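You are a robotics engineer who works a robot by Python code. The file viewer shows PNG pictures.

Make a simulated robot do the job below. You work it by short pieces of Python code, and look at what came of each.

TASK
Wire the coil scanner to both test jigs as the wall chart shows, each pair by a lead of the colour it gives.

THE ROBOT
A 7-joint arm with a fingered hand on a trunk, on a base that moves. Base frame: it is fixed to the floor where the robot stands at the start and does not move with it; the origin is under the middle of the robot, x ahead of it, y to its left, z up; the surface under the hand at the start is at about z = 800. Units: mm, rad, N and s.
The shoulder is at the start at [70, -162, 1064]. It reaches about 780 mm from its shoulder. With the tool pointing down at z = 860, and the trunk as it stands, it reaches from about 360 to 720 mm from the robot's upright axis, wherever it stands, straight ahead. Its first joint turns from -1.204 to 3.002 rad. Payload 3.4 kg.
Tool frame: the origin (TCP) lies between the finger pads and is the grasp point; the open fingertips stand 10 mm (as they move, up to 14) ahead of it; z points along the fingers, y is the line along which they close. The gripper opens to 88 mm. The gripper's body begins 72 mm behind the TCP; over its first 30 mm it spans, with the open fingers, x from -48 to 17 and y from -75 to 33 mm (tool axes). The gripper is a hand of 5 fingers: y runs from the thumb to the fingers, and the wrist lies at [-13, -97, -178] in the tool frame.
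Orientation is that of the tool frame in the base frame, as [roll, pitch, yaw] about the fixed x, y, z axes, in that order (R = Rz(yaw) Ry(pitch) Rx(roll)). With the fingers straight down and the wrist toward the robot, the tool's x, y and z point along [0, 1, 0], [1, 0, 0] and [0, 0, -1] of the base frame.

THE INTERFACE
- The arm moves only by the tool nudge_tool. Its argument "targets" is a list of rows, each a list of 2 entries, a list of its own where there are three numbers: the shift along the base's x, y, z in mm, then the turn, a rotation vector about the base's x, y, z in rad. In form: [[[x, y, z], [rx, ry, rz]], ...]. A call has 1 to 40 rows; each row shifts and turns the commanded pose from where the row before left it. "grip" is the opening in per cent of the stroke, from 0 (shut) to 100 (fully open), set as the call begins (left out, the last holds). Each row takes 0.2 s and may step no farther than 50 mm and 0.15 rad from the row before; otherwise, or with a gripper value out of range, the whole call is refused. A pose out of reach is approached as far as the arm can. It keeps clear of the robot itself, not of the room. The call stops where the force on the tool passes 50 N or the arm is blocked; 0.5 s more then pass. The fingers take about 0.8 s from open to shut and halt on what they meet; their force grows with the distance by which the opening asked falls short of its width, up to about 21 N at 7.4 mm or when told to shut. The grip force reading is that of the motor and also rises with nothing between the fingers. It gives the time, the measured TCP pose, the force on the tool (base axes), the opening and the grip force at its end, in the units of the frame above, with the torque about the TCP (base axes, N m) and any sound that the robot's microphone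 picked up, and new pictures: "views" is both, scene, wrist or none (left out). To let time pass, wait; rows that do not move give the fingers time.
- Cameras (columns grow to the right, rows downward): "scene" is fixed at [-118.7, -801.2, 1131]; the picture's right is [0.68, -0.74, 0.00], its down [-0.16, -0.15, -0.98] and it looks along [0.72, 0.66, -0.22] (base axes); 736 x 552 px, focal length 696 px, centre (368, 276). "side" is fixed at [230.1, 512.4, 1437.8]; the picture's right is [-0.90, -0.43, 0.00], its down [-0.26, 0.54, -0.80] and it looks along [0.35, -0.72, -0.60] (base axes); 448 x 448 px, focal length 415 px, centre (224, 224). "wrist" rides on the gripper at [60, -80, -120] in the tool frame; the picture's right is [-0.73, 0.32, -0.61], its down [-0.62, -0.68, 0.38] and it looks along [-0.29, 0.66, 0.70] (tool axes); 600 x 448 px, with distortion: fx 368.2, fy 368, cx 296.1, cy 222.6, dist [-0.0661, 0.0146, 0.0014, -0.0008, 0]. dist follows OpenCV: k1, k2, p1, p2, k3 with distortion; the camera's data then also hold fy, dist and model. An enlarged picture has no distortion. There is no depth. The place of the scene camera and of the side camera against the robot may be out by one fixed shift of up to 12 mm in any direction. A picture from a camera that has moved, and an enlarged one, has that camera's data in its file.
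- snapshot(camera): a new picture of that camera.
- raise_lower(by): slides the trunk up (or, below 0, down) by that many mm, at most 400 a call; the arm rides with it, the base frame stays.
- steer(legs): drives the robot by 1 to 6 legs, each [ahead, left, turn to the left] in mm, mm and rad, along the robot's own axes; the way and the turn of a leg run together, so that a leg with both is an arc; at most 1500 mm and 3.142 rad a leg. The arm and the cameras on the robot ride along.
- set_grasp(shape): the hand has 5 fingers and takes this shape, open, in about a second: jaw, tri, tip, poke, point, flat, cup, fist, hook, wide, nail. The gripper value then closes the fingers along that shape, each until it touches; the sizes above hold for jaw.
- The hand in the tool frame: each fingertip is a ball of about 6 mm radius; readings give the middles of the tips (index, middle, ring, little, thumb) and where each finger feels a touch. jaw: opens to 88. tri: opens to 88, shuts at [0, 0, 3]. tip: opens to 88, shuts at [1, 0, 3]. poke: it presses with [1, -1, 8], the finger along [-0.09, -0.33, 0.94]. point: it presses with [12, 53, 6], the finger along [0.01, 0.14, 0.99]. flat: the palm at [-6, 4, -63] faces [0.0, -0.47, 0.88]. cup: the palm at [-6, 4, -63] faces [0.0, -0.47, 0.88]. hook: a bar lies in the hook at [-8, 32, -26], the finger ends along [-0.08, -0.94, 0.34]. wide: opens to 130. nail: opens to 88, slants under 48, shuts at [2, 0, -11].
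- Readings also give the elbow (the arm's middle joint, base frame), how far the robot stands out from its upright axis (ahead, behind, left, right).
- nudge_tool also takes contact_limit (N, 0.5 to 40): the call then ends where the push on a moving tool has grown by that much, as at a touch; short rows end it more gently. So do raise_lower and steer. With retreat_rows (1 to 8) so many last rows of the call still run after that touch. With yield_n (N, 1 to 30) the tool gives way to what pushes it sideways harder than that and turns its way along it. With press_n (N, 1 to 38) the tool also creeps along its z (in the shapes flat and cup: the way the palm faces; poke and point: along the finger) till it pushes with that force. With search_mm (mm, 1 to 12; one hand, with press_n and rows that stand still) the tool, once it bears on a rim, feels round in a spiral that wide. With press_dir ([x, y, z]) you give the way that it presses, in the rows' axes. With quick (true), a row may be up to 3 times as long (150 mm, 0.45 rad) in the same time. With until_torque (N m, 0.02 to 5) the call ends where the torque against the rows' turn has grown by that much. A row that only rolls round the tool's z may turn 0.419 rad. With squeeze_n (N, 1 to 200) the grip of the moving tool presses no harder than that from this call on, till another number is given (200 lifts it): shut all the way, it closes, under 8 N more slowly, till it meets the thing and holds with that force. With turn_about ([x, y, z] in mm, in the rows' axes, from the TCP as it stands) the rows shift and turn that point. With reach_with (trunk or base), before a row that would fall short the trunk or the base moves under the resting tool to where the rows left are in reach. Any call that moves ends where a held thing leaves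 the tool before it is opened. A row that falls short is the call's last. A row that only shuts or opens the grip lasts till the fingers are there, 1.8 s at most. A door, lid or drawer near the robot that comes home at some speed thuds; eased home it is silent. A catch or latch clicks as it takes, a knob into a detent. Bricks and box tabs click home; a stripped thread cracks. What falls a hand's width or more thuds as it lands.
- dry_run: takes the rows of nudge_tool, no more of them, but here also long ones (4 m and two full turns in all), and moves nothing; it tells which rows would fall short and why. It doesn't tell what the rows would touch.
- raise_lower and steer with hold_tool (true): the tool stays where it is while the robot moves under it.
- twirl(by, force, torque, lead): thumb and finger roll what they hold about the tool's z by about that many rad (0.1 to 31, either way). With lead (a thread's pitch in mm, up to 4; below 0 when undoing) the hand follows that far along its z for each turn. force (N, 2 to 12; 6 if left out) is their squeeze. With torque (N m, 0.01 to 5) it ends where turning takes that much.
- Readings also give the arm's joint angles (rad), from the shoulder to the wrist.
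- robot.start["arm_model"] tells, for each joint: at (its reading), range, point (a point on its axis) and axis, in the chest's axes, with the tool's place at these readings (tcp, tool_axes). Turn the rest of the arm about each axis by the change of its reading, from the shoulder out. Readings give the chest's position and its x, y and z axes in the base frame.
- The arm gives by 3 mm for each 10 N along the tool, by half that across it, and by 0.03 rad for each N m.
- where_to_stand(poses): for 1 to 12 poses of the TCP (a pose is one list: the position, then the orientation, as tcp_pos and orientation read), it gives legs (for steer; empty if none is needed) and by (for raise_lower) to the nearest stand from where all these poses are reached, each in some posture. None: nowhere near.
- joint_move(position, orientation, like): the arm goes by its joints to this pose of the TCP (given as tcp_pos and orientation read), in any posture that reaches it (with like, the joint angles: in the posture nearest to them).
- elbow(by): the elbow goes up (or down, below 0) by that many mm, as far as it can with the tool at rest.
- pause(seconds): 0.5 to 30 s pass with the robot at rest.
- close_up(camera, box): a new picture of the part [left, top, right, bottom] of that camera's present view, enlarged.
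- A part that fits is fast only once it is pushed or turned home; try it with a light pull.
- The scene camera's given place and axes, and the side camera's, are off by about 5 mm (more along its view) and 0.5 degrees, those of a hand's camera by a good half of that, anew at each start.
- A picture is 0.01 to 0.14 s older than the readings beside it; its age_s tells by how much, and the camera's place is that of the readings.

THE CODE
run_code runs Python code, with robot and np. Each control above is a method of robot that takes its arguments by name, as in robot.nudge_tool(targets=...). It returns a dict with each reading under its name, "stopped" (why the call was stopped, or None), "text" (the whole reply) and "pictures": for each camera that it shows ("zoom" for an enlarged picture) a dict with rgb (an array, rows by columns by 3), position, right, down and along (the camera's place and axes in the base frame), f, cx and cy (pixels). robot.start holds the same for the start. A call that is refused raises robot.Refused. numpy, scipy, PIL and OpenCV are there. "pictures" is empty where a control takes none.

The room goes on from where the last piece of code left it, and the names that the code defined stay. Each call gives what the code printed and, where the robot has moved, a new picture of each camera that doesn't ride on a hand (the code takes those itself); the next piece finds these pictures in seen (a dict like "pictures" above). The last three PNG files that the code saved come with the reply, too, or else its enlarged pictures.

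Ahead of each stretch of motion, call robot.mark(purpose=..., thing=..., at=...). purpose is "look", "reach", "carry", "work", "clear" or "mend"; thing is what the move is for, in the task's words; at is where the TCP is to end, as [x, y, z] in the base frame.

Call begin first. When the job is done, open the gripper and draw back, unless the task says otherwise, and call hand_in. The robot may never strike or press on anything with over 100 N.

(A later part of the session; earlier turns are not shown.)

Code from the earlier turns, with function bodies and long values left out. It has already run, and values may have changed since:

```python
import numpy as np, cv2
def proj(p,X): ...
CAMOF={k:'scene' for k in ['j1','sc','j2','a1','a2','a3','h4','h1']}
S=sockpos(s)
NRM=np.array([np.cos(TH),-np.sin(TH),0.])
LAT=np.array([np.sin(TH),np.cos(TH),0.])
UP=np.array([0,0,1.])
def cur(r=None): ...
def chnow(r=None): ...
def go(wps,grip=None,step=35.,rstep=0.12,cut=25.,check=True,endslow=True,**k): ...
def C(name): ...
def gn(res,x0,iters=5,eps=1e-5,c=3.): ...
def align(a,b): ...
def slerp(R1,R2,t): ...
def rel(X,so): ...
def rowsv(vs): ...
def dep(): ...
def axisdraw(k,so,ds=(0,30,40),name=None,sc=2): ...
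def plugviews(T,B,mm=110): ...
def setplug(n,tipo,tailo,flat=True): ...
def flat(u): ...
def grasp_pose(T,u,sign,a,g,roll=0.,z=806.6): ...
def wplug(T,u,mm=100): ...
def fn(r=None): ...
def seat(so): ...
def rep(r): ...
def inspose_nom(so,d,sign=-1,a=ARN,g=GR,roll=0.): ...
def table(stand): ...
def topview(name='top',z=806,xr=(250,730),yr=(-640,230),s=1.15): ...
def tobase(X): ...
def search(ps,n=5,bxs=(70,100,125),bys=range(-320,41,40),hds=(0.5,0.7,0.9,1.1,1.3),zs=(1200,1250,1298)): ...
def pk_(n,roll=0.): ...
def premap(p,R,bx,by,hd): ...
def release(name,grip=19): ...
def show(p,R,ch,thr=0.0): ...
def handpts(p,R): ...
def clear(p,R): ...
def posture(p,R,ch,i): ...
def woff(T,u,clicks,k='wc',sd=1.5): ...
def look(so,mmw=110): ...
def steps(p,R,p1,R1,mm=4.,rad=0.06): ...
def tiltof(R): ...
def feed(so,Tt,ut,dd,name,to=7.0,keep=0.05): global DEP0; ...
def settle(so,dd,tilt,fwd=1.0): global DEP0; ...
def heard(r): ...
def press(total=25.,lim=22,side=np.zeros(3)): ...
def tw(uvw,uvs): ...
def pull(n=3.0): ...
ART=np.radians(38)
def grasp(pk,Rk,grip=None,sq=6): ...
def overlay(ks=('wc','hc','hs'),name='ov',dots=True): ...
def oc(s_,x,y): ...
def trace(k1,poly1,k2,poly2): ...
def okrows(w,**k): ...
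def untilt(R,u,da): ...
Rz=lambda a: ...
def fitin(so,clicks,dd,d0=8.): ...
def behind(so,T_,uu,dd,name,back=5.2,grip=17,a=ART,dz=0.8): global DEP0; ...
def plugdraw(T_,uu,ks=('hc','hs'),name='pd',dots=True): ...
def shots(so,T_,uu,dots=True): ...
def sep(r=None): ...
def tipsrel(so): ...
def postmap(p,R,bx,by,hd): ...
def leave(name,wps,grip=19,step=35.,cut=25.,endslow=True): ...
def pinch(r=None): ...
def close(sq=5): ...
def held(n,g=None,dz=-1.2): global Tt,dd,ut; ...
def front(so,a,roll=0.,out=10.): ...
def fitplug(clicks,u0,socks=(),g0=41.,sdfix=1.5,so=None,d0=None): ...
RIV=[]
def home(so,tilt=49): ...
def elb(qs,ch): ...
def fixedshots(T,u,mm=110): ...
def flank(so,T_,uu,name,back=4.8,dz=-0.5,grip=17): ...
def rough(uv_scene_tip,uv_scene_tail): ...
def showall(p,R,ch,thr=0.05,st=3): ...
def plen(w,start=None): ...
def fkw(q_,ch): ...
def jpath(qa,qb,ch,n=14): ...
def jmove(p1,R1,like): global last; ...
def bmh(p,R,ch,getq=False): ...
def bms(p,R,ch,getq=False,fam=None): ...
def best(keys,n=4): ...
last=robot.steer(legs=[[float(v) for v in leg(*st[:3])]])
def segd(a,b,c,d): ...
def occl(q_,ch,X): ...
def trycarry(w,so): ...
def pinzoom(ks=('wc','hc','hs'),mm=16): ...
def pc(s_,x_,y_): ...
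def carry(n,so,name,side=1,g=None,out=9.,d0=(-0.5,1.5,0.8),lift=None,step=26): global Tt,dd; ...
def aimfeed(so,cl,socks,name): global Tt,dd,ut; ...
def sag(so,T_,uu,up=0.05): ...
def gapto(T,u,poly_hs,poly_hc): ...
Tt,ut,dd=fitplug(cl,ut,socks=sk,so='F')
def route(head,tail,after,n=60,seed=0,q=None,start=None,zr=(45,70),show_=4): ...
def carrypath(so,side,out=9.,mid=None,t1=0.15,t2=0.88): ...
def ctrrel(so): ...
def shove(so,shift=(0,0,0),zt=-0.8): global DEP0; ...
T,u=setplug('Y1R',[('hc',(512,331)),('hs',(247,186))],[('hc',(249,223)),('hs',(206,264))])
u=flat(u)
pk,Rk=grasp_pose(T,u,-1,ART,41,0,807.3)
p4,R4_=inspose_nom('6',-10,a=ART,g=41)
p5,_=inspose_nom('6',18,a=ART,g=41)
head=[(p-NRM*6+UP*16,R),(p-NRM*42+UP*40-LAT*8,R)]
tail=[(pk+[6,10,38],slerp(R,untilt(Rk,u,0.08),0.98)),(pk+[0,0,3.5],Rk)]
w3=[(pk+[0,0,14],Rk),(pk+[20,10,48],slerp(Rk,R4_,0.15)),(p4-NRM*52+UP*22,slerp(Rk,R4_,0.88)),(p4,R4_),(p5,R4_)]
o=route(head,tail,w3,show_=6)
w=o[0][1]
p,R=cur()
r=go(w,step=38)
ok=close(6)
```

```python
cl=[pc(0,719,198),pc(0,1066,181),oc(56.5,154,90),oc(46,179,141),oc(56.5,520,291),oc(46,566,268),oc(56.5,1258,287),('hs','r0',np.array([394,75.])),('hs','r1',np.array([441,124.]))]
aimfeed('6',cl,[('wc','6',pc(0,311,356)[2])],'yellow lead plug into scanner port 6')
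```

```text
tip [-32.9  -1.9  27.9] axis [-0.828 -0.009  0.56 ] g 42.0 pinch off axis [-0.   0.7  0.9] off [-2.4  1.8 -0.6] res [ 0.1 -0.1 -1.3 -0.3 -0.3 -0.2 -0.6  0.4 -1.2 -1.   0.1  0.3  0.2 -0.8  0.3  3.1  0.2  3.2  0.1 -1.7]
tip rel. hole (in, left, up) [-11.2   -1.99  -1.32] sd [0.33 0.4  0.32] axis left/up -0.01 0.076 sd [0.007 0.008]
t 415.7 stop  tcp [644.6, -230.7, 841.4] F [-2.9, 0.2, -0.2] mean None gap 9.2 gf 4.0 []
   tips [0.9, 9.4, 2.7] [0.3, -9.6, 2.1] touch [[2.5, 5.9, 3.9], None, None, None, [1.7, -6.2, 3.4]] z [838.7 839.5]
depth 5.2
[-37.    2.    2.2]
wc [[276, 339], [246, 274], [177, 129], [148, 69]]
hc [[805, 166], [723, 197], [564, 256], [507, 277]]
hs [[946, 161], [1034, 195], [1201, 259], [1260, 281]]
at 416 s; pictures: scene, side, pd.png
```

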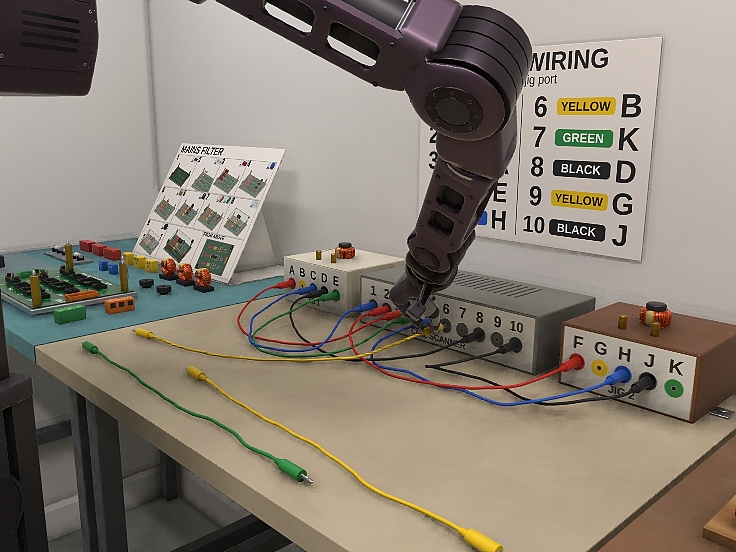

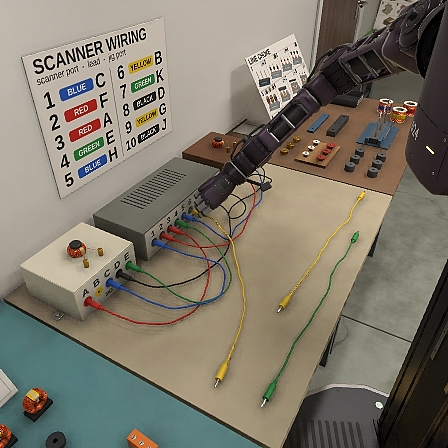

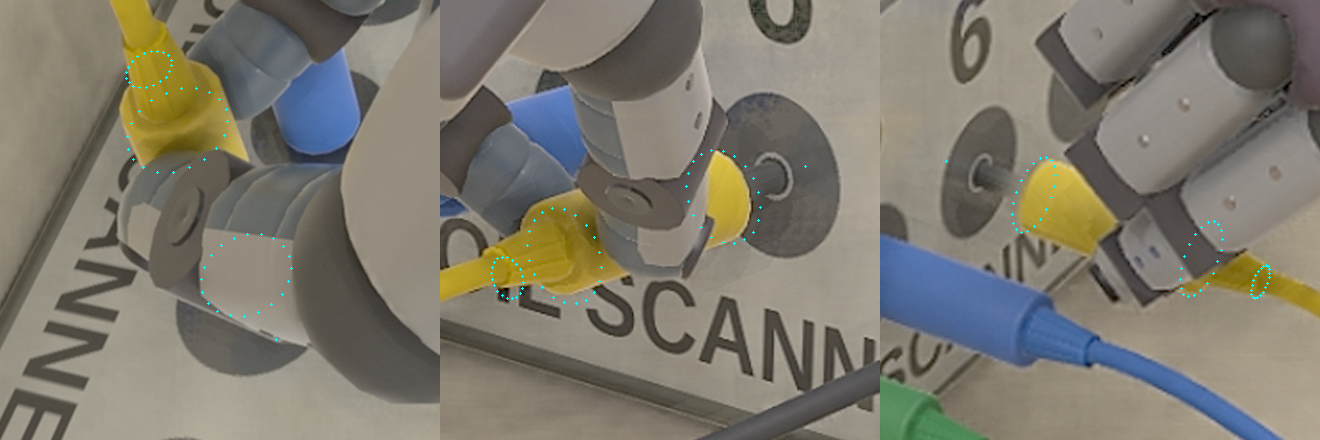

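```python
cl=[oc(56.5,140,32),oc(46,172,103),oc(16,713,198),oc(56.5,492,268),oc(46,558,250),oc(16,1041,196),oc(56.5,1272,284)]
T_,uu=sag('6',*fitin('6',cl,dd),up=0.06)
assert rel(T_,'6')[0]>3.9
flank('6',T_,uu,'yellow lead plug in scanner port 6',grip=16,back=5.2,dz=-0.9); shots('6',T_,uu)
```

```text
depth, left, up [ 3.503 -0.023  0.046] res [ 3.4  6.4  1.5  2.7 -1.8  0.3 -2.3  3.9 -5.   2.8  1.3  0.9 -0.6  1.5 -0.1  0.2] shoulder [-42.44   0.98  -1.96] boot [-46.43   1.07  -2.15]
Traceback (most recent call last):
  File "code235", line 3, in <module>
    assert rel(T_,'6')[0]>3.9
           ^^^^^^^^^^^^^^^^^^
AssertionError
at 416 s; pictures: none, as the robot has not moved
```

```python
def fitin2(so,clicks,socks=(),d0=5.,sd=1.5):
    global dd
    p,R=cur()
    def geo(v):
        uu=NRM+v[1]*LAT+v[2]*UP; uu=uu/np.linalg.norm(uu); return S[so]+v[0]*uu,uu
    def res(v):
        T_,uu=geo(v); r=[]
        for k,s_,uv in clicks:
            if s_ in ('r0','r1'): r+=list((proj(C(k),p+R@RIV[int(s_[1])]+v[3:6])[0]-uv)/3.)
            else: r+=list((proj(C(k),T_-s_*uu-(v[3:6] if CAMOF[k]=='wrist' else 0))[0]-uv)/1.5)
        for k,n,uv in socks: r+=list((proj(C(k),S[n]-v[3:6])[0]-uv)/1.5)
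        return np.r_[r,v[1:3]/0.2,(v[3:6]-dd)/sd]
    o=gn(res,np.r_[d0,0,0.,dd],6,1e-4); T_,uu=geo(o.x); dd=o.x[3:6].copy()
    print('depth, left, up',o.x[:3].round(3),'dd',dd.round(1),'res',o.fun.round(1),'boot',rel(T_-50*uu,so)); return T_,uu
T_,uu=fitin2('6',cl); plugdraw(T_,uu,('wc','hc','hs'))
```

```text
depth, left, up [ 4.207 -0.011  0.026] dd [0.2 1.3 0.3] res [ 1.2  2.  -1.1 -1.7 -0.1 -0.7  0.7  0.8 -2.4  0.2  0.5  0.  -1.  -0.9 -0.1  0.1  1.7 -0.3  0.6] boot [-45.77   0.49  -1.21]
wc [[271, 339], [243, 274], [180, 128], [154, 68]]
hc [[805, 171], [723, 199], [564, 253], [506, 272]]
hs [[946, 162], [1034, 195], [1201, 258], [1260, 280]]
at 416 s; pictures: pd.png
```

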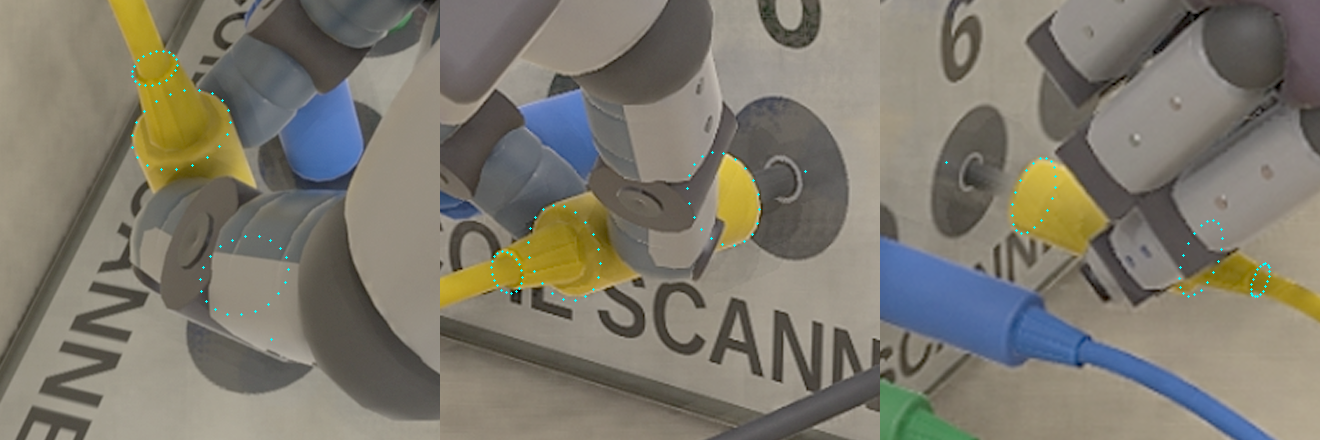

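```python
T_,uu=sag('6',T_,uu,up=0.065)
flank('6',T_,uu,'yellow lead plug in scanner port 6',grip=16,back=5.2,dz=-0.7); shots('6',T_,uu); print(ctrrel('6'))
```

```text
t 417.6 stop  tcp [632.2, -232.0, 832.5] F [-0.5, 0.2, 0.5] mean None gap 15.3 gf 0.0 []
   tips [0.4, 12.5, 3.7] [-0.3, -14.3, 1.9] touch None z [829.3 831.2]
err [ 1.  -1.  -2.5] tips [-46.   -1.2  -5.8] want [-46.89   0.3   -3.75]
wc [[271, 340], [243, 274], [181, 129], [156, 69]]
hc [[805, 163], [723, 195], [564, 258], [506, 281]]
hs [[946, 157], [1034, 193], [1201, 261], [1260, 286]]
[-45.8  -0.6  -6.4]
at 418 s; pictures: scene, side, pd.png
```

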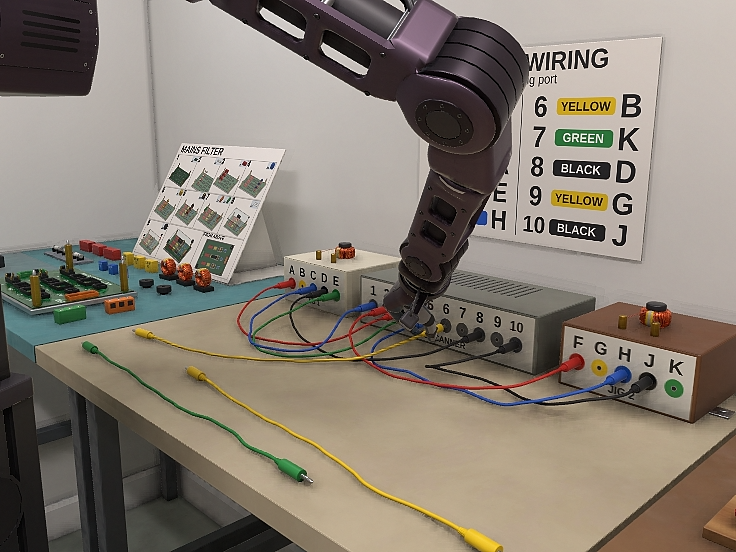

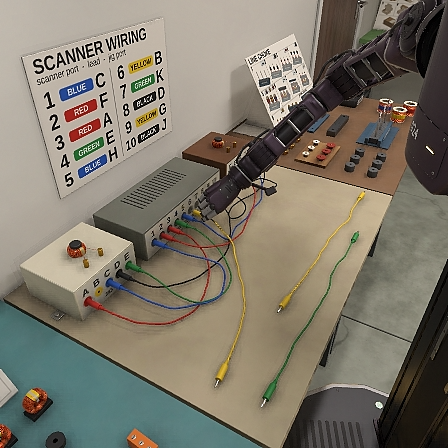

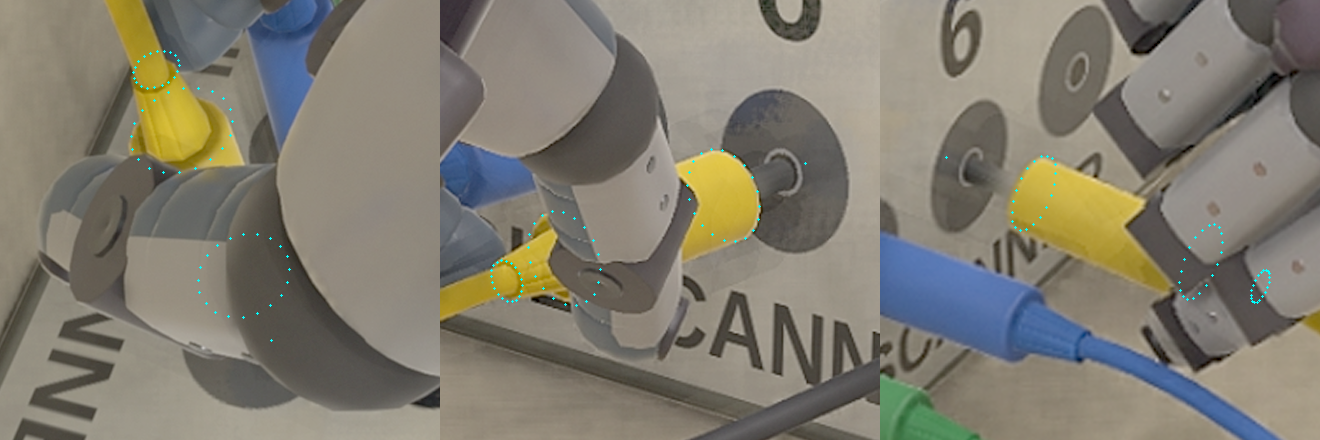

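```python
s_=shove('6',(0,0.4,1.2),zt=-0.8); seat('6')
A_,B_=rough((133,330),(153,336)); print(A_,B_); plugviews(A_,B_,mm=130)
```

```text
t 418.6 stop  tcp [633.2, -231.4, 835.5] F [0.2, 0.6, 0.3] mean None gap 0.9 gf 7.3 []
   tips [0.8, 7.0, 3.9] [-0.1, -9.2, 3.4] touch [[-0.9, 2.9, 4.1], None, None, None, [-0.2, -4.1, 3.5]] z [831.9 832.9]
16.2 [-44.7  -0.8  -3.6] [-44.8   0.   -3.4]
t 420.2 stop  tcp [648.2, -229.5, 838.0] F [-11.8, 0.6, 1.7] mean None gap 1.6 gf 6.8 ['heard: snap']
   tips [1.0, 6.1, 4.2] [1.5, -7.9, 2.1] touch [[0.6, 3.2, 3.1], None, None, None, [1.3, -4.9, 2.9]] z [834.  835.4]
14.0 [-30.    2.9  -0.9] -11.8 True
t 422.1 stop  tcp [643.0, -231.8, 838.1] F [2.8, 0.0, 0.1] mean [0.51, 0.3, 0.25] gap 1.4 gf 7.4 []
   tips [1.0, 6.1, 4.2] [-1.4, -8.2, 1.7] touch [[0.1, 3.2, 3.5], None, None, None, [-1.0, -4.2, 2.4]] z [834.1 837.7]
pull 2.8 depth 11.0
[408.139 163.878 806.5  ] [412.964 114.32  806.5  ]
hc [[306.0, 260.0], [436.0, 299.0]]
hs [[194.0, 302.0], [255.0, 159.0]]
at 422 s; pictures: scene, side, seat.png, hc.png, hs.png
```

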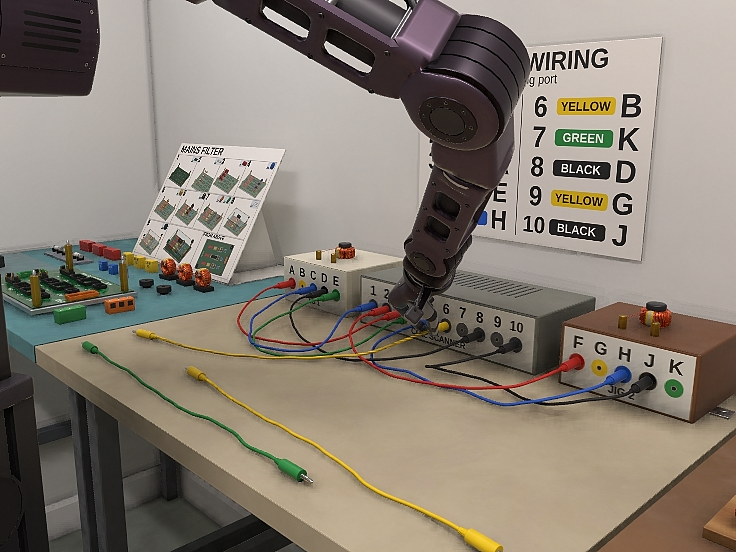

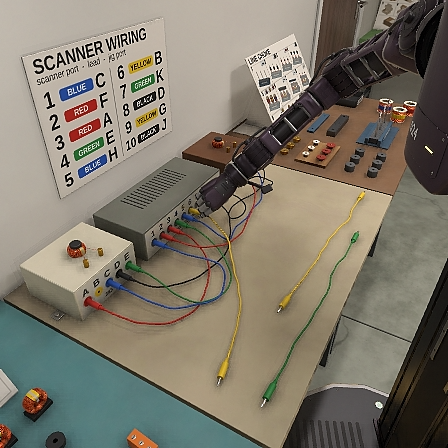

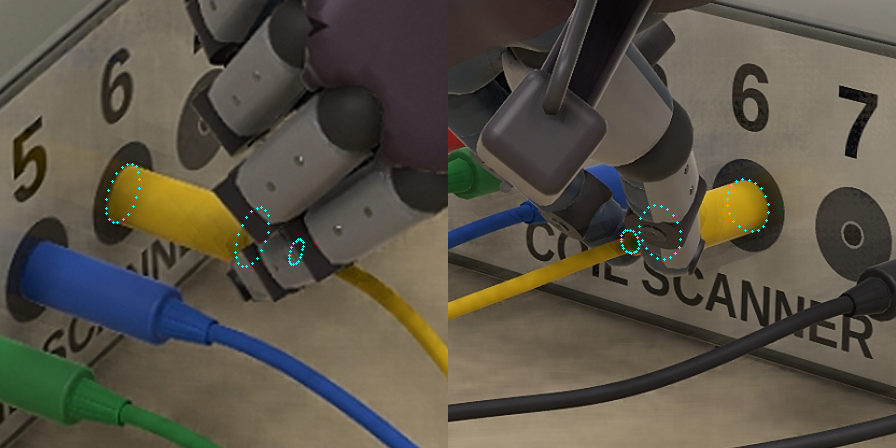

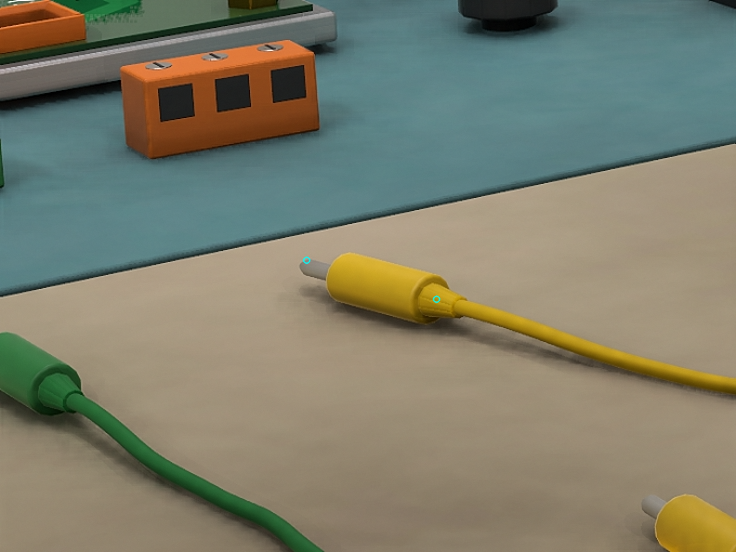

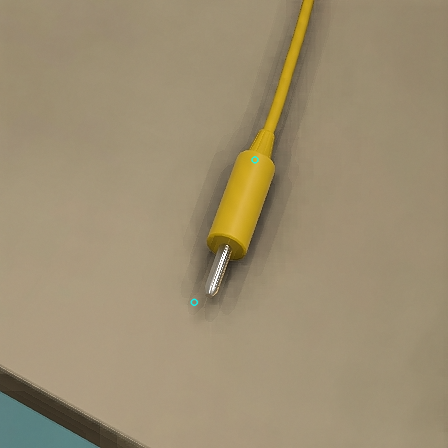

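```python
T,u=setplug('Y1L',[('hc',(300,265)),('hs',(211,295))],[('hc',(461,307)),('hs',(268,131))]); u=flat(u); print(u)
pk,Rk=grasp_pose(T,u,-1,ART,41,0,807.3); pk=pk+np.cross(u,UP)*1.0; print(bms(pk,Rk,chnow(),True)); showall(pk,Rk,chnow(),0.05)
p,R=cur(); p4,R4_=inspose_nom('B',-10,a=ART,g=41); p5,_=inspose_nom('B',18,a=ART,g=41); print(last['joint angles'])
head=[(p-NRM*6+UP*16,R),(p-NRM*42+UP*42+LAT*8,R)]; tail=[(pk+[8,-8,40],slerp(R,Rk,0.97)),(pk+[0,0,3.5],Rk)]
w3=[(pk+[0,0,14],Rk),(pk+[20,-5,48],slerp(Rk,R4_,0.15)),(p4-NRM*52+UP*22,slerp(Rk,R4_,0.88)),(p4,R4_),(p5,R4_)]
o=route(head,tail,w3,show_=6)
```

```text
Y1L [404.5 160.1 806.9] [0.1 0.1] [413.3 103.9 806.8] [0.2 0.2] len 56.9
[-0.155  0.988  0.   ]
(np.float64(0.2989343578318495), array([ 0.815,  0.212, -1.522,  1.01 ,  1.975, -1.074, -2.703]))
   0 36 [ 1.01  0.18 -1.95  1.01  2.44 -0.89 -2.86] 0.14 [ 471. -160. 1126.]
   0 39 [ 0.89  0.21 -1.69  1.01  2.15 -0.99 -2.75] 0.25 [ 458. -173. 1104.]
   0 42 [ 0.78  0.21 -1.44  1.01  1.89 -1.12 -2.68] 0.3 [ 439. -181. 1082.]
   0 45 [ 0.66  0.18 -1.18  1.01  1.66 -1.25 -2.66] 0.16 [ 418. -182. 1062.]
   1 30 [ 1.2   0.04 -2.44  1.01 -0.03  0.79 -0.06] 0.12 [ 480. -119. 1166.]
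   1 33 [ 1.11  0.12 -2.2   1.01 -0.38  0.82  0.12] 0.36 [ 479. -141. 1147.]
   1 36 [ 1.01  0.18 -1.95  1.01 -0.7   0.89  0.28] 0.52 [ 471. -160. 1126.]
   1 39 [ 0.89  0.21 -1.69  1.01 -0.99  0.99  0.39] 0.42 [ 458. -173. 1104.]
   1 42 [ 0.78  0.21 -1.44  1.01 -1.25  1.12  0.46] 0.3 [ 439. -181. 1082.]
   1 45 [ 0.66  0.18 -1.18  1.01 -1.48  1.25  0.49] 0.16 [ 418. -182. 1062.]
[0.354, 1.127, -1.103, 1.536, 0.183, -0.042, -0.01]
18.6 12.5 607 0.45 [ 1.07  0.16 -2.08  1.03 -0.55  0.85  0.22] [ 1.14  0.25 -2.07  1.03 -0.03 -0.38  0.91] True
18.7 12.7 609 0.3 [ 1.14  0.11 -2.25  1.03 -0.31  0.8   0.09] [ 1.04  0.29 -1.84  1.03  0.08 -0.39  0.59] True
19.5 12.9 665 0.32 [ 1.14  0.12 -2.24  1.03 -0.33  0.81  0.11] [ 1.05  0.29 -1.86  1.03  0.07 -0.39  0.61] True
19.6 12.9 674 0.29 [ 1.15  0.11 -2.26  1.03 -0.3   0.8   0.09] [ 1.04  0.29 -1.83  1.03  0.09 -0.39  0.57] True
19.6 13.6 605 0.14 [ 1.2   0.06 -2.43  1.03 -0.05  0.79 -0.04] [ 0.94  0.3  -1.6   1.03  0.18 -0.4   0.28] True
19.8 13.7 608 0.1 [ 1.21  0.04 -2.46  1.03  0.    0.79 -0.07] [ 0.91  0.3  -1.55  1.03  0.19 -0.41  0.21] True
at 422 s; pictures: scene, side
```

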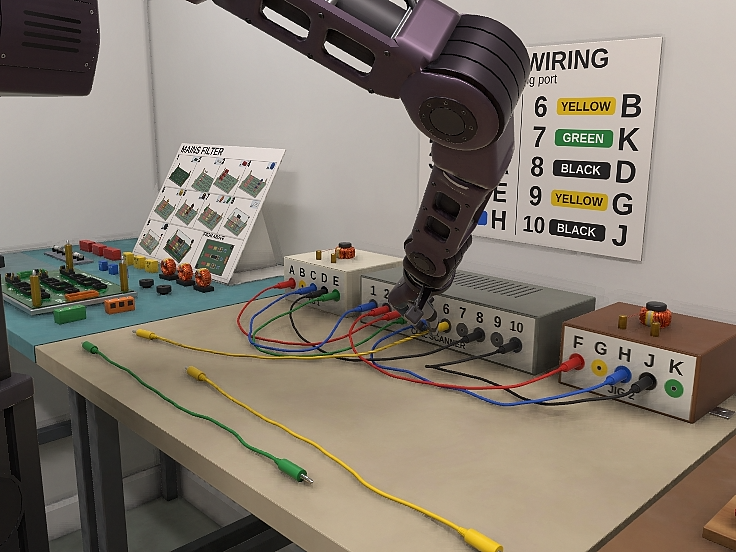

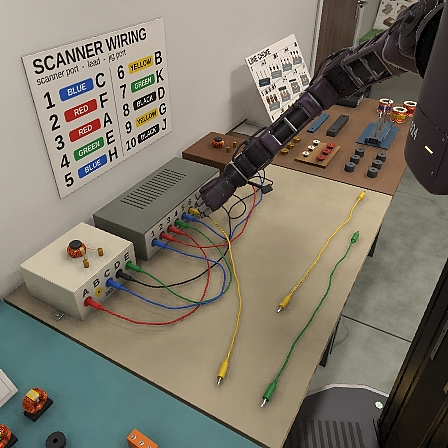

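```python
w=o[0][1]
release('yellow lead plug in scanner port 6',grip=18)
p,R=cur(); w[0]=(p-NRM*6+UP*16,R)
robot.mark(purpose='reach',thing='first yellow lead, left plug',at=pk.round(1).tolist())
r=go(w,step=38); rep(r); print(r['joint angles'],r['elbow'])
seat('6'); wplug(T,u); fixedshots(T,u)
```

```text
t 423.5 stop  tcp [641.8, -231.5, 837.9] F [0.4, 0.5, -0.6] mean [1.33, 0.12, 0.06] gap 19.0 gf 0.1 []
   tips [0.0, 14.0, 3.3] [-0.3, -15.2, 1.6] touch None z [835.2 836.9]
go 20 rows; err [-0.6  1.7  0.1] [0.001 0.006 0.004]  t 427.9 stop None tcp [411.6, 119.8, 813.4] F [-0.1, -0.4, 0.3] gap 18.7 gf 0.1
t 427.9 stop  tcp [411.6, 119.8, 813.4] F [-0.1, -0.4, 0.3] mean None gap 18.7 gf 0.1 []
   tips [0.0, 14.0, 3.3] [-0.3, -15.2, 1.6] touch None z [810.9 812.2]
[1.059, 0.162, -2.054, 1.023, -0.571, 0.86, 0.225] [476.3, -151.6, 1139.8]
[[335.0, 308.0], [317.0, 261.0], [277.0, 155.0], [261.0, 113.0]]
at 428 s; pictures: scene, side, seat.png, wc.png, fx.png
```

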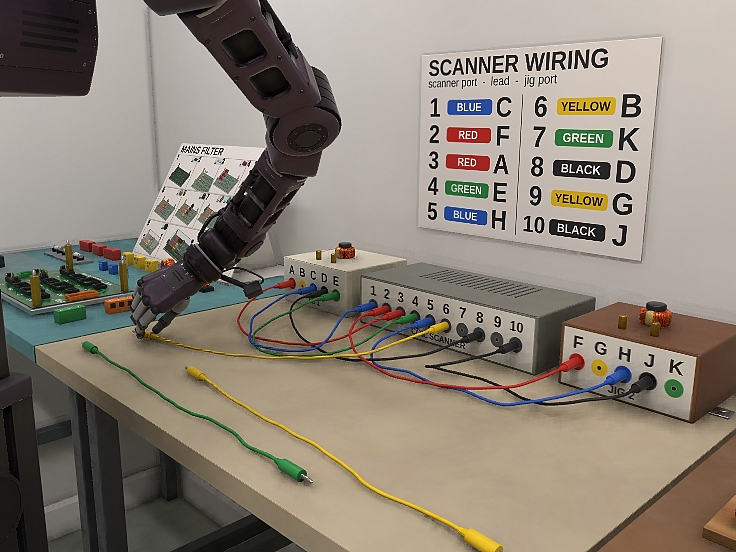

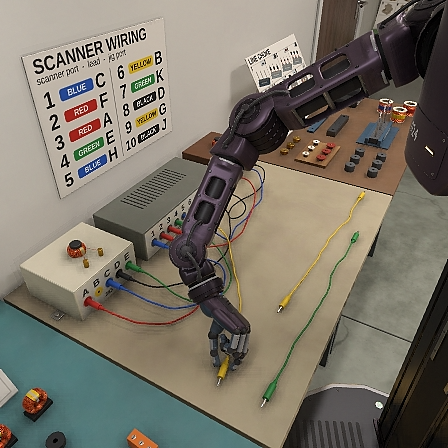

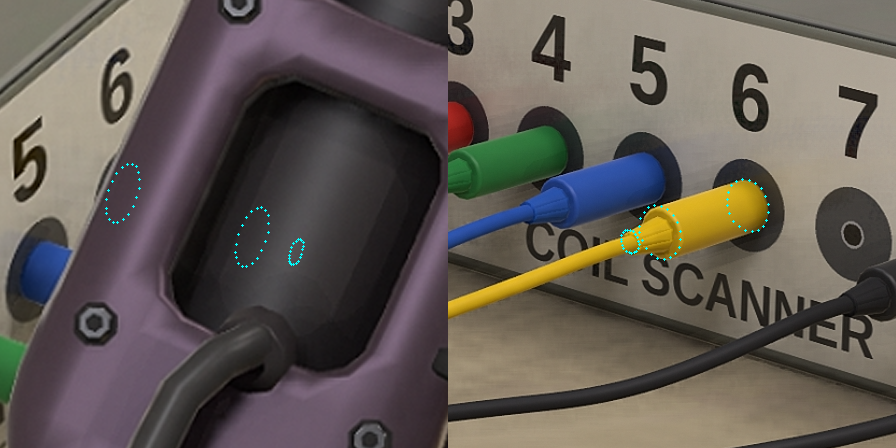

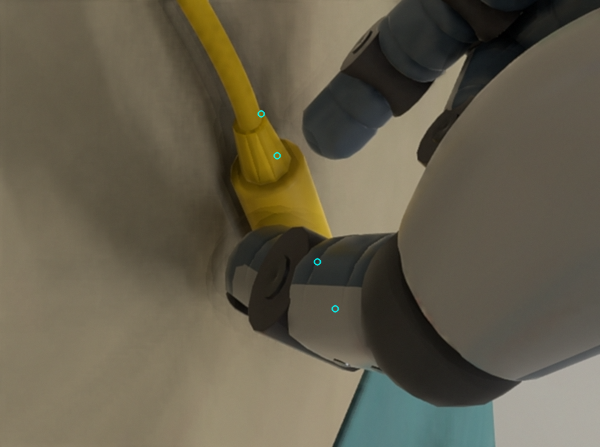

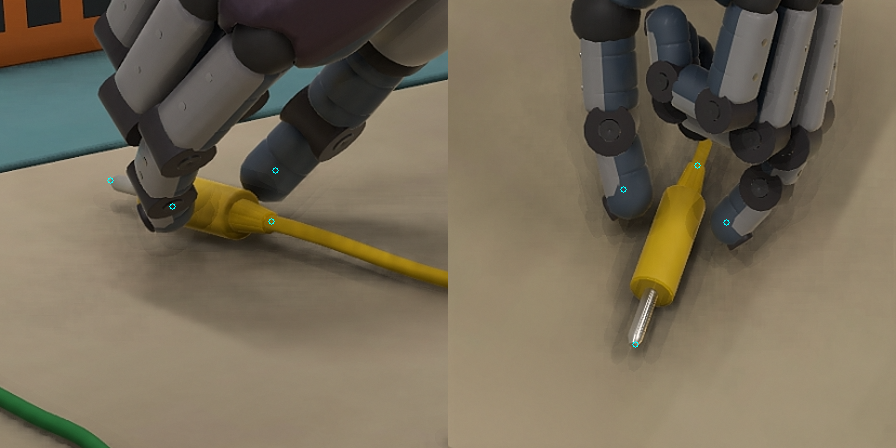

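```python
ok=close(6)
if ok: carry('Y1L','B','yellow lead plug to jig 1 socket B',side=-0.2,out=10,d0=(-1.2,1.8,1.0))
```

```text
t 428.9 stop  tcp [411.7, 119.8, 809.8] F [-0.1, -1.6, 3.1] mean [-0.29, -0.76, 0.7] gap 18.8 gf 0.1 []
   tips [0.0, 14.0, 3.3] [-0.3, -15.2, 1.6] touch [None, None, None, None, [2.6, -16.4, 9.9]] z [807.3 808.6]
t 430.0 stop  tcp [411.1, 119.5, 809.6] F [-0.2, 0.4, 3.6] mean [-0.88, -0.9, 3.4] gap 9.1 gf 6.0 []
   tips [1.1, 9.5, 3.1] [0.3, -10.1, 2.0] touch [[1.0, 7.8, 6.4], None, None, None, [-0.2, -6.6, 2.9]] z [806.6 807.7]
grasp ok True sep 19.6
g 40.1 [-30.4  -0.   28. ] [-0.788 -0.001  0.616]
True end [ 1.15  0.29 -2.07  1.17 -0.05 -0.49  0.92] marg 0.45 elbow [ 498. -184. 1162.] min z 1134.0 sight [71, 131]
go 20 rows; err [ 0.8 -0.3 -0.5] [-0.001  0.001  0.002]  t 434.8 stop None tcp [652.5, 97.1, 840.1] F [-0.2, 0.7, -0.3] gap 10.0 gf 3.2
t 434.8 stop  tcp [652.5, 97.1, 840.1] F [-0.2, 0.7, -0.3] mean None gap 10.0 gf 3.2 []
   tips [1.1, 9.5, 3.1] [0.3, -10.1, 2.0] touch [[1.6, 5.6, 4.2], None, None, None, [0.7, -5.0, 2.6]] z [837.  838.4]
[1.145, 0.283, -2.073, 1.166, -0.047, -0.492, 0.92] 19.6
wc pred tip/front/rear/tail [[304.0, 267.0], [288.0, 222.0], [250.0, 119.0], [235.0, 79.0]] socket [[322.0, 281.0]]
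hc pred tip/front/rear/tail [[415.0, 279.0], [369.0, 288.0], [278.0, 307.0], [247.0, 313.0]] socket [[433.0, 267.0]]
hs pred tip/front/rear/tail [[198.0, 213.0], [234.0, 230.0], [304.0, 264.0], [328.0, 275.0]] socket [[176.0, 205.0]]
wc [[236, 263], [192, 144]]
hc [[725, 207], [551, 242]]
hs [[1038, 190], [1205, 270]]
wc tip/front/rear/tail in overlay [[253, 309], [233, 254], [187, 130], [168, 78]]
hc tip/front/rear/tail in overlay [[774, 197], [701, 212], [562, 240], [512, 250]]
hs tip/front/rear/tail in overlay [[987, 166], [1059, 200], [1197, 267], [1247, 290]]
at 435 s; pictures: scene, side, hs.png, pin.png, ov.png
```

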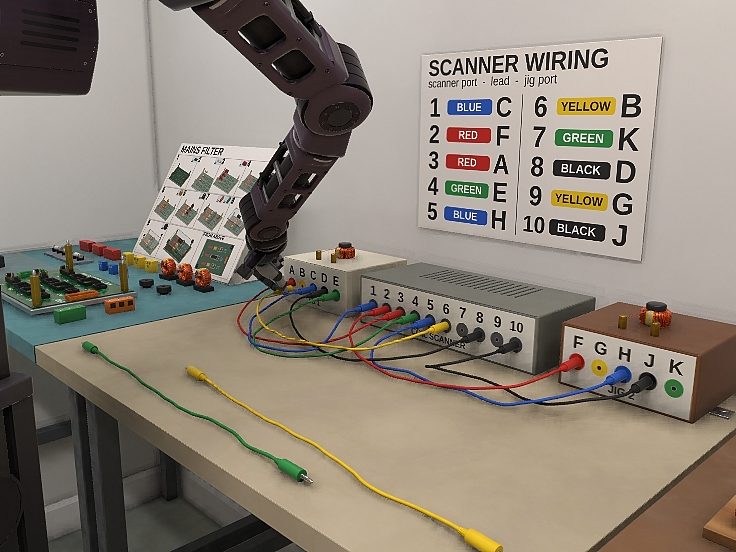

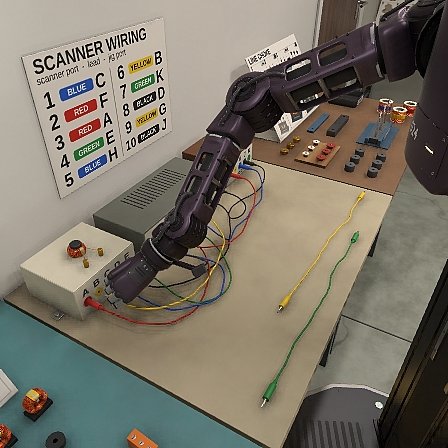

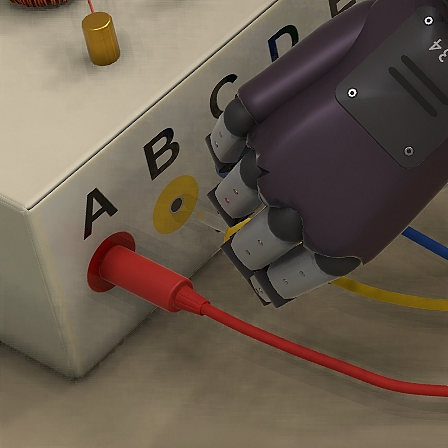

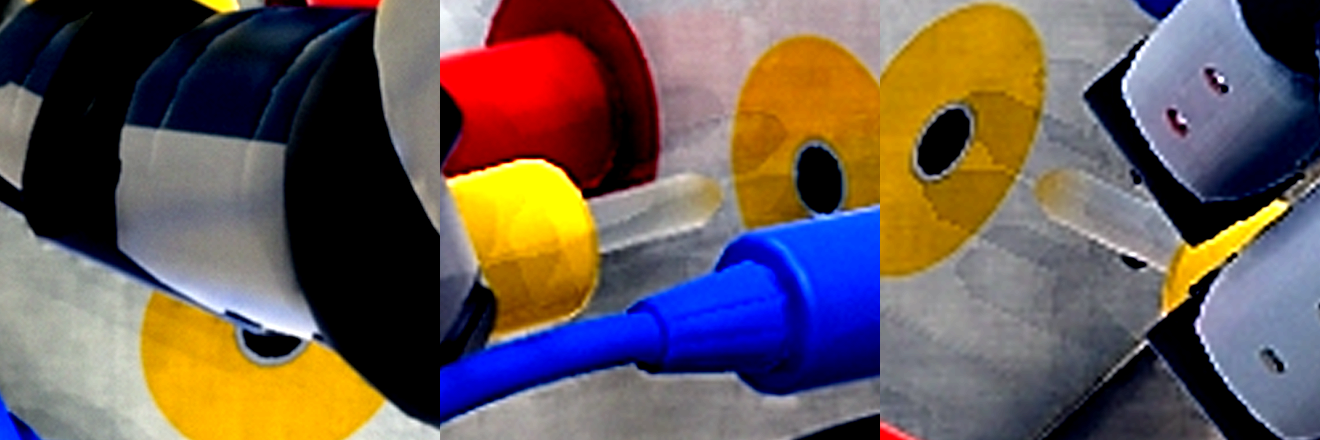

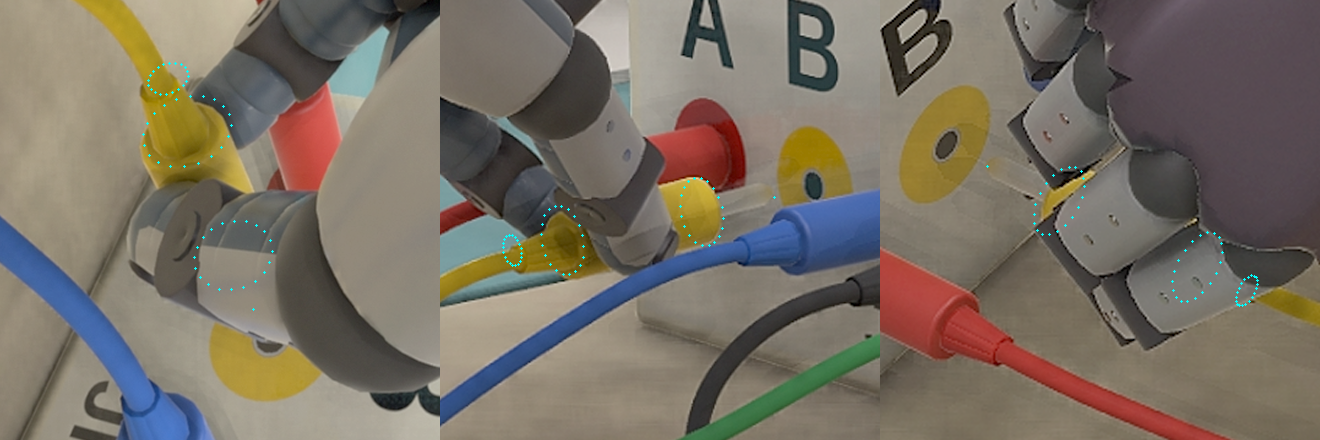

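```python
cl=[pc(0,721,191),pc(0,1034,181),oc(56.5,160,94),oc(46,184,144),oc(56.5,516,259),oc(46,565,245),('hs','r0',np.array([352,93.])),('hs','r1',np.array([409,151.]))]
aimfeed('B',cl,[('wc','B',pc(0,272,330)[2])],'yellow lead plug into jig 1 socket B')
```

```text
tip [-30.5   0.2  28.6] axis [-0.808  0.04   0.588] g 40.5 pinch off axis [-0.   1.5  1.9] off [-2.   1.8  0.7] res [-0.2 -0.2  0.3 -0.  -0.1 -0.4 -0.6 -0.9  1.2 -1.   0.9 -0.5  0.8  1.6  0.4  1.8 -0.1  0.3]
tip rel. hole (in, left, up) [-9.5   0.06  0.71] sd [0.38 0.41 0.37] axis left/up 0.043 0.034 sd [0.008 0.011]
t 437.2 stop stopped in row 7: the force on the tool changed by as much a tcp [666.6, 97.5, 838.8] F [-1.6, 0.0, 0.0] mean None gap 9.1 gf 4.8 []
   tips [1.1, 9.5, 3.1] [0.3, -10.1, 2.0] touch [[1.4, 6.0, 4.4], None, None, None, [1.0, -4.8, 2.6]] z [835.7 837. ]
depth 4.5
[-36.1   0.7   0.8]
wc [[278, 336], [246, 273], [175, 130], [145, 70]]
hc [[811, 181], [725, 203], [561, 246], [502, 261]]
hs [[950, 142], [1035, 186], [1198, 271], [1257, 302]]
at 437 s; pictures: scene, side, pd.png
```

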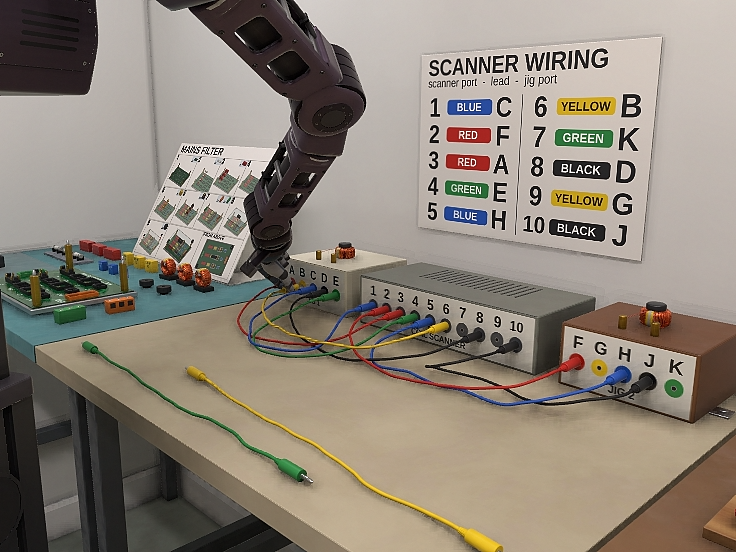

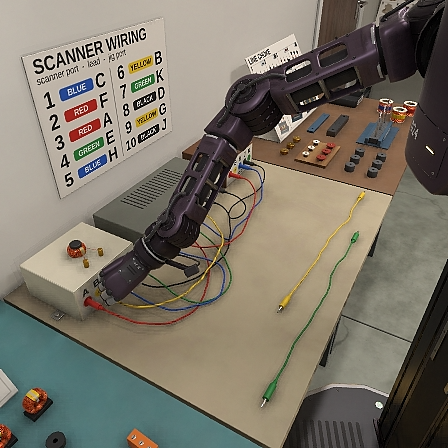

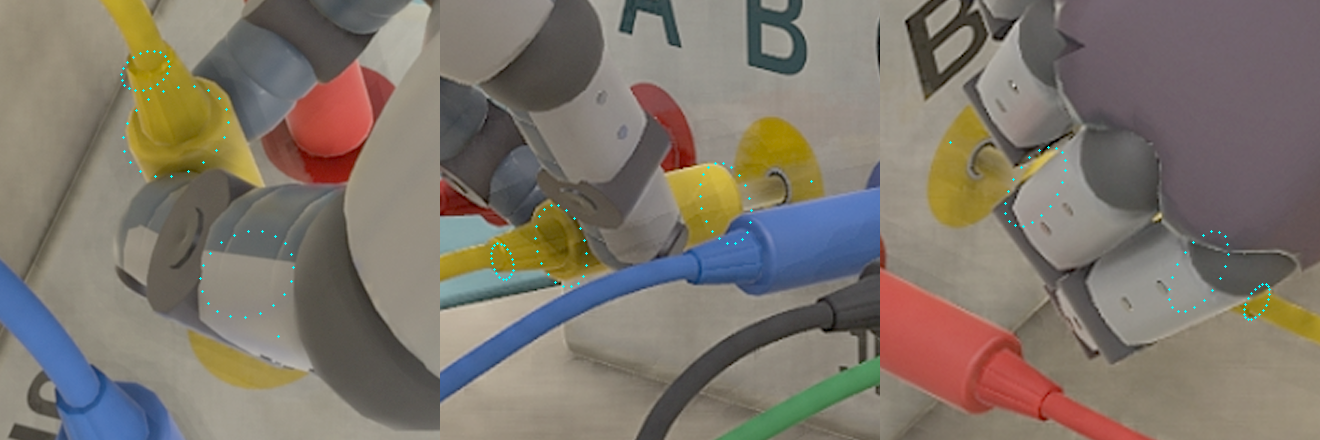

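```python
cl=[oc(56.5,147,58),oc(46,178,125),oc(16,712,204),oc(56.5,494,255),oc(46,555,243),oc(56.5,1262,300)]
T_,uu=fitin2('B',cl); plugdraw(T_,uu,('wc','hc','hs'))
```

```text
depth, left, up [ 4.535 -0.001  0.03 ] dd [-1.4  2.   0.6] res [ 0.5  1.3 -0.5 -1.4  1.9 -0.6 -0.2  0.4 -0.9 -0.4  0.5  0.2 -0.   0.2  0.4  0.1 -0.1] boot [-45.44   0.02  -1.38]
wc [[275, 335], [245, 273], [177, 130], [149, 70]]
hc [[811, 184], [725, 204], [561, 244], [502, 258]]
hs [[950, 144], [1035, 187], [1198, 270], [1257, 300]]
at 437 s; pictures: pd.png
```

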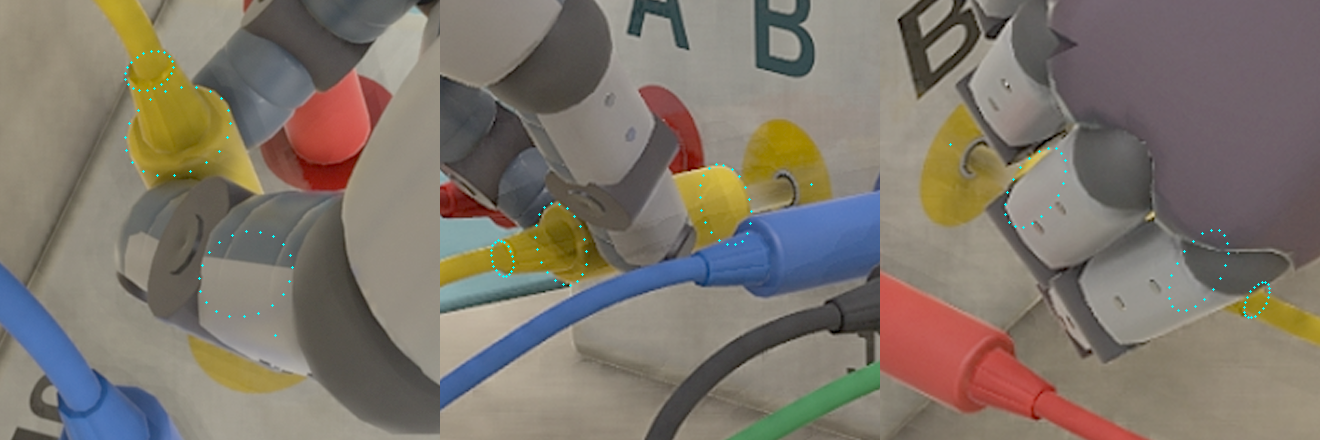

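```python
T_,uu=sag('B',T_,uu,up=0.065)
flank('B',T_,uu,'yellow lead plug in jig 1 socket B',grip=16,back=5.2,dz=-0.5); shots('B',T_,uu); print(ctrrel('B'))
```

```text
t 439.0 stop  tcp [655.5, 96.3, 834.7] F [-0.7, -0.3, 0.3] mean None gap 15.3 gf 0.0 []
   tips [1.0, 13.1, 3.4] [0.0, -13.1, 2.3] touch None z [831.3 833. ]
err [ 0.8 -1.  -0.2] tips [-46.2  -0.6  -3.6] want [-46.57   0.02  -3.53]
wc [[271, 339], [243, 274], [181, 129], [155, 69]]
hc [[811, 177], [725, 201], [561, 248], [502, 265]]
hs [[950, 139], [1035, 185], [1199, 273], [1257, 304]]
[-45.7  -0.9  -3.9]
at 439 s; pictures: scene, side, pd.png
```

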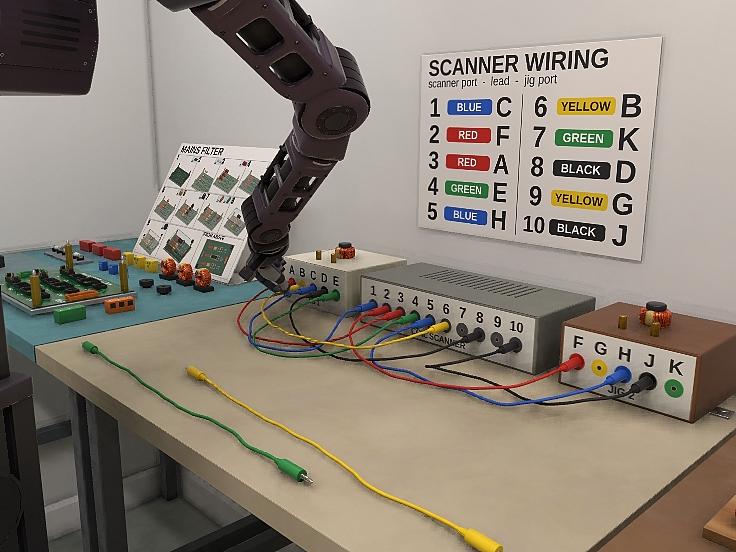

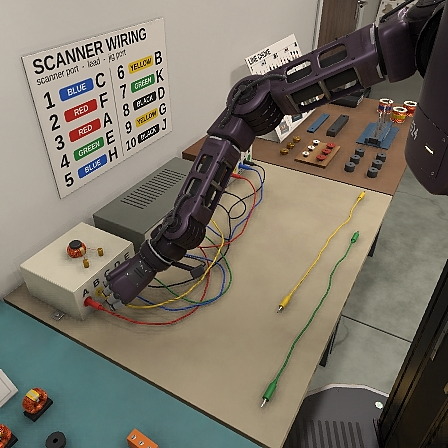

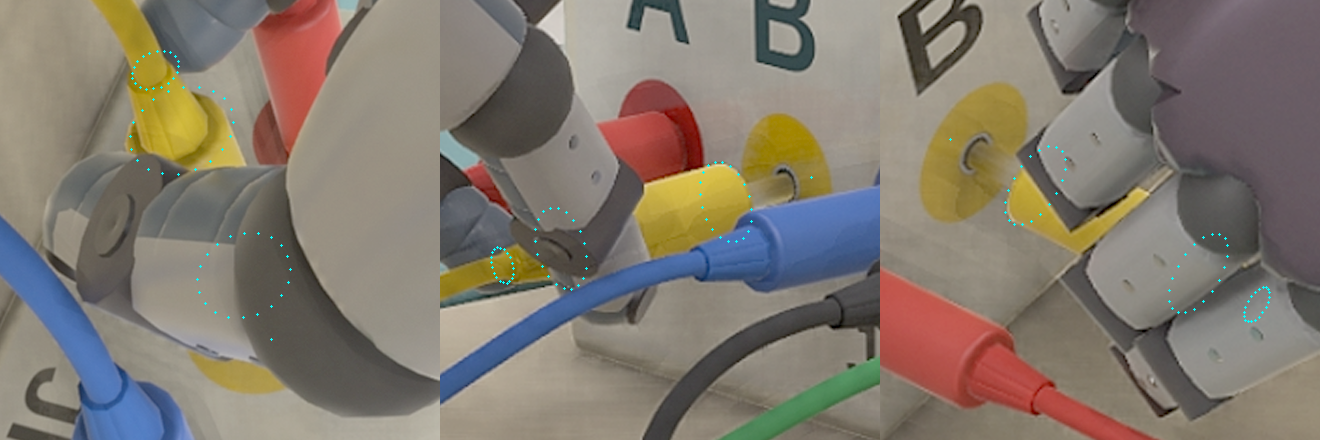

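```python
s_=shove('B',(0,0.3,0),zt=-0.8); seat('B')
```

```text
t 440.5 stop  tcp [655.2, 97.8, 835.5] F [-1.5, -0.2, 0.0] mean None gap 0.4 gf 5.0 []
   tips [0.5, 6.0, 3.5] [0.5, -8.7, 2.9] touch [[-0.2, 1.7, 4.0], None, None, None, [-0.1, -5.2, 2.6]] z [832.4 833. ]
14.7 [-46.4  -0.5  -3. ] [-46.1   0.6  -3.1]
t 442.1 stop  tcp [669.6, 98.2, 838.2] F [-14.8, 2.5, -0.1] mean None gap 0.5 gf 6.6 ['heard: snap']
   tips [0.5, 5.1, 3.7] [2.0, -8.9, 3.0] touch [[-0.1, 3.4, 4.1], None, None, None, [1.0, -5.2, 2.5]] z [835.  834.6]
14.0 [-31.8   1.9  -0.4] -14.9 True
t 443.9 stop  tcp [665.3, 96.5, 838.0] F [3.7, 2.0, -0.9] mean [-0.05, 1.54, 0.08] gap 0.5 gf 6.4 []
   tips [0.8, 6.2, 3.8] [-1.2, -7.8, 2.7] touch [[0.7, 2.8, 4.3], None, None, None, [-1.1, -4.2, 3.3]] z [834.5 836.7]
pull 3.6 depth 11.8
at 444 s; pictures: scene, side, seat.png
```

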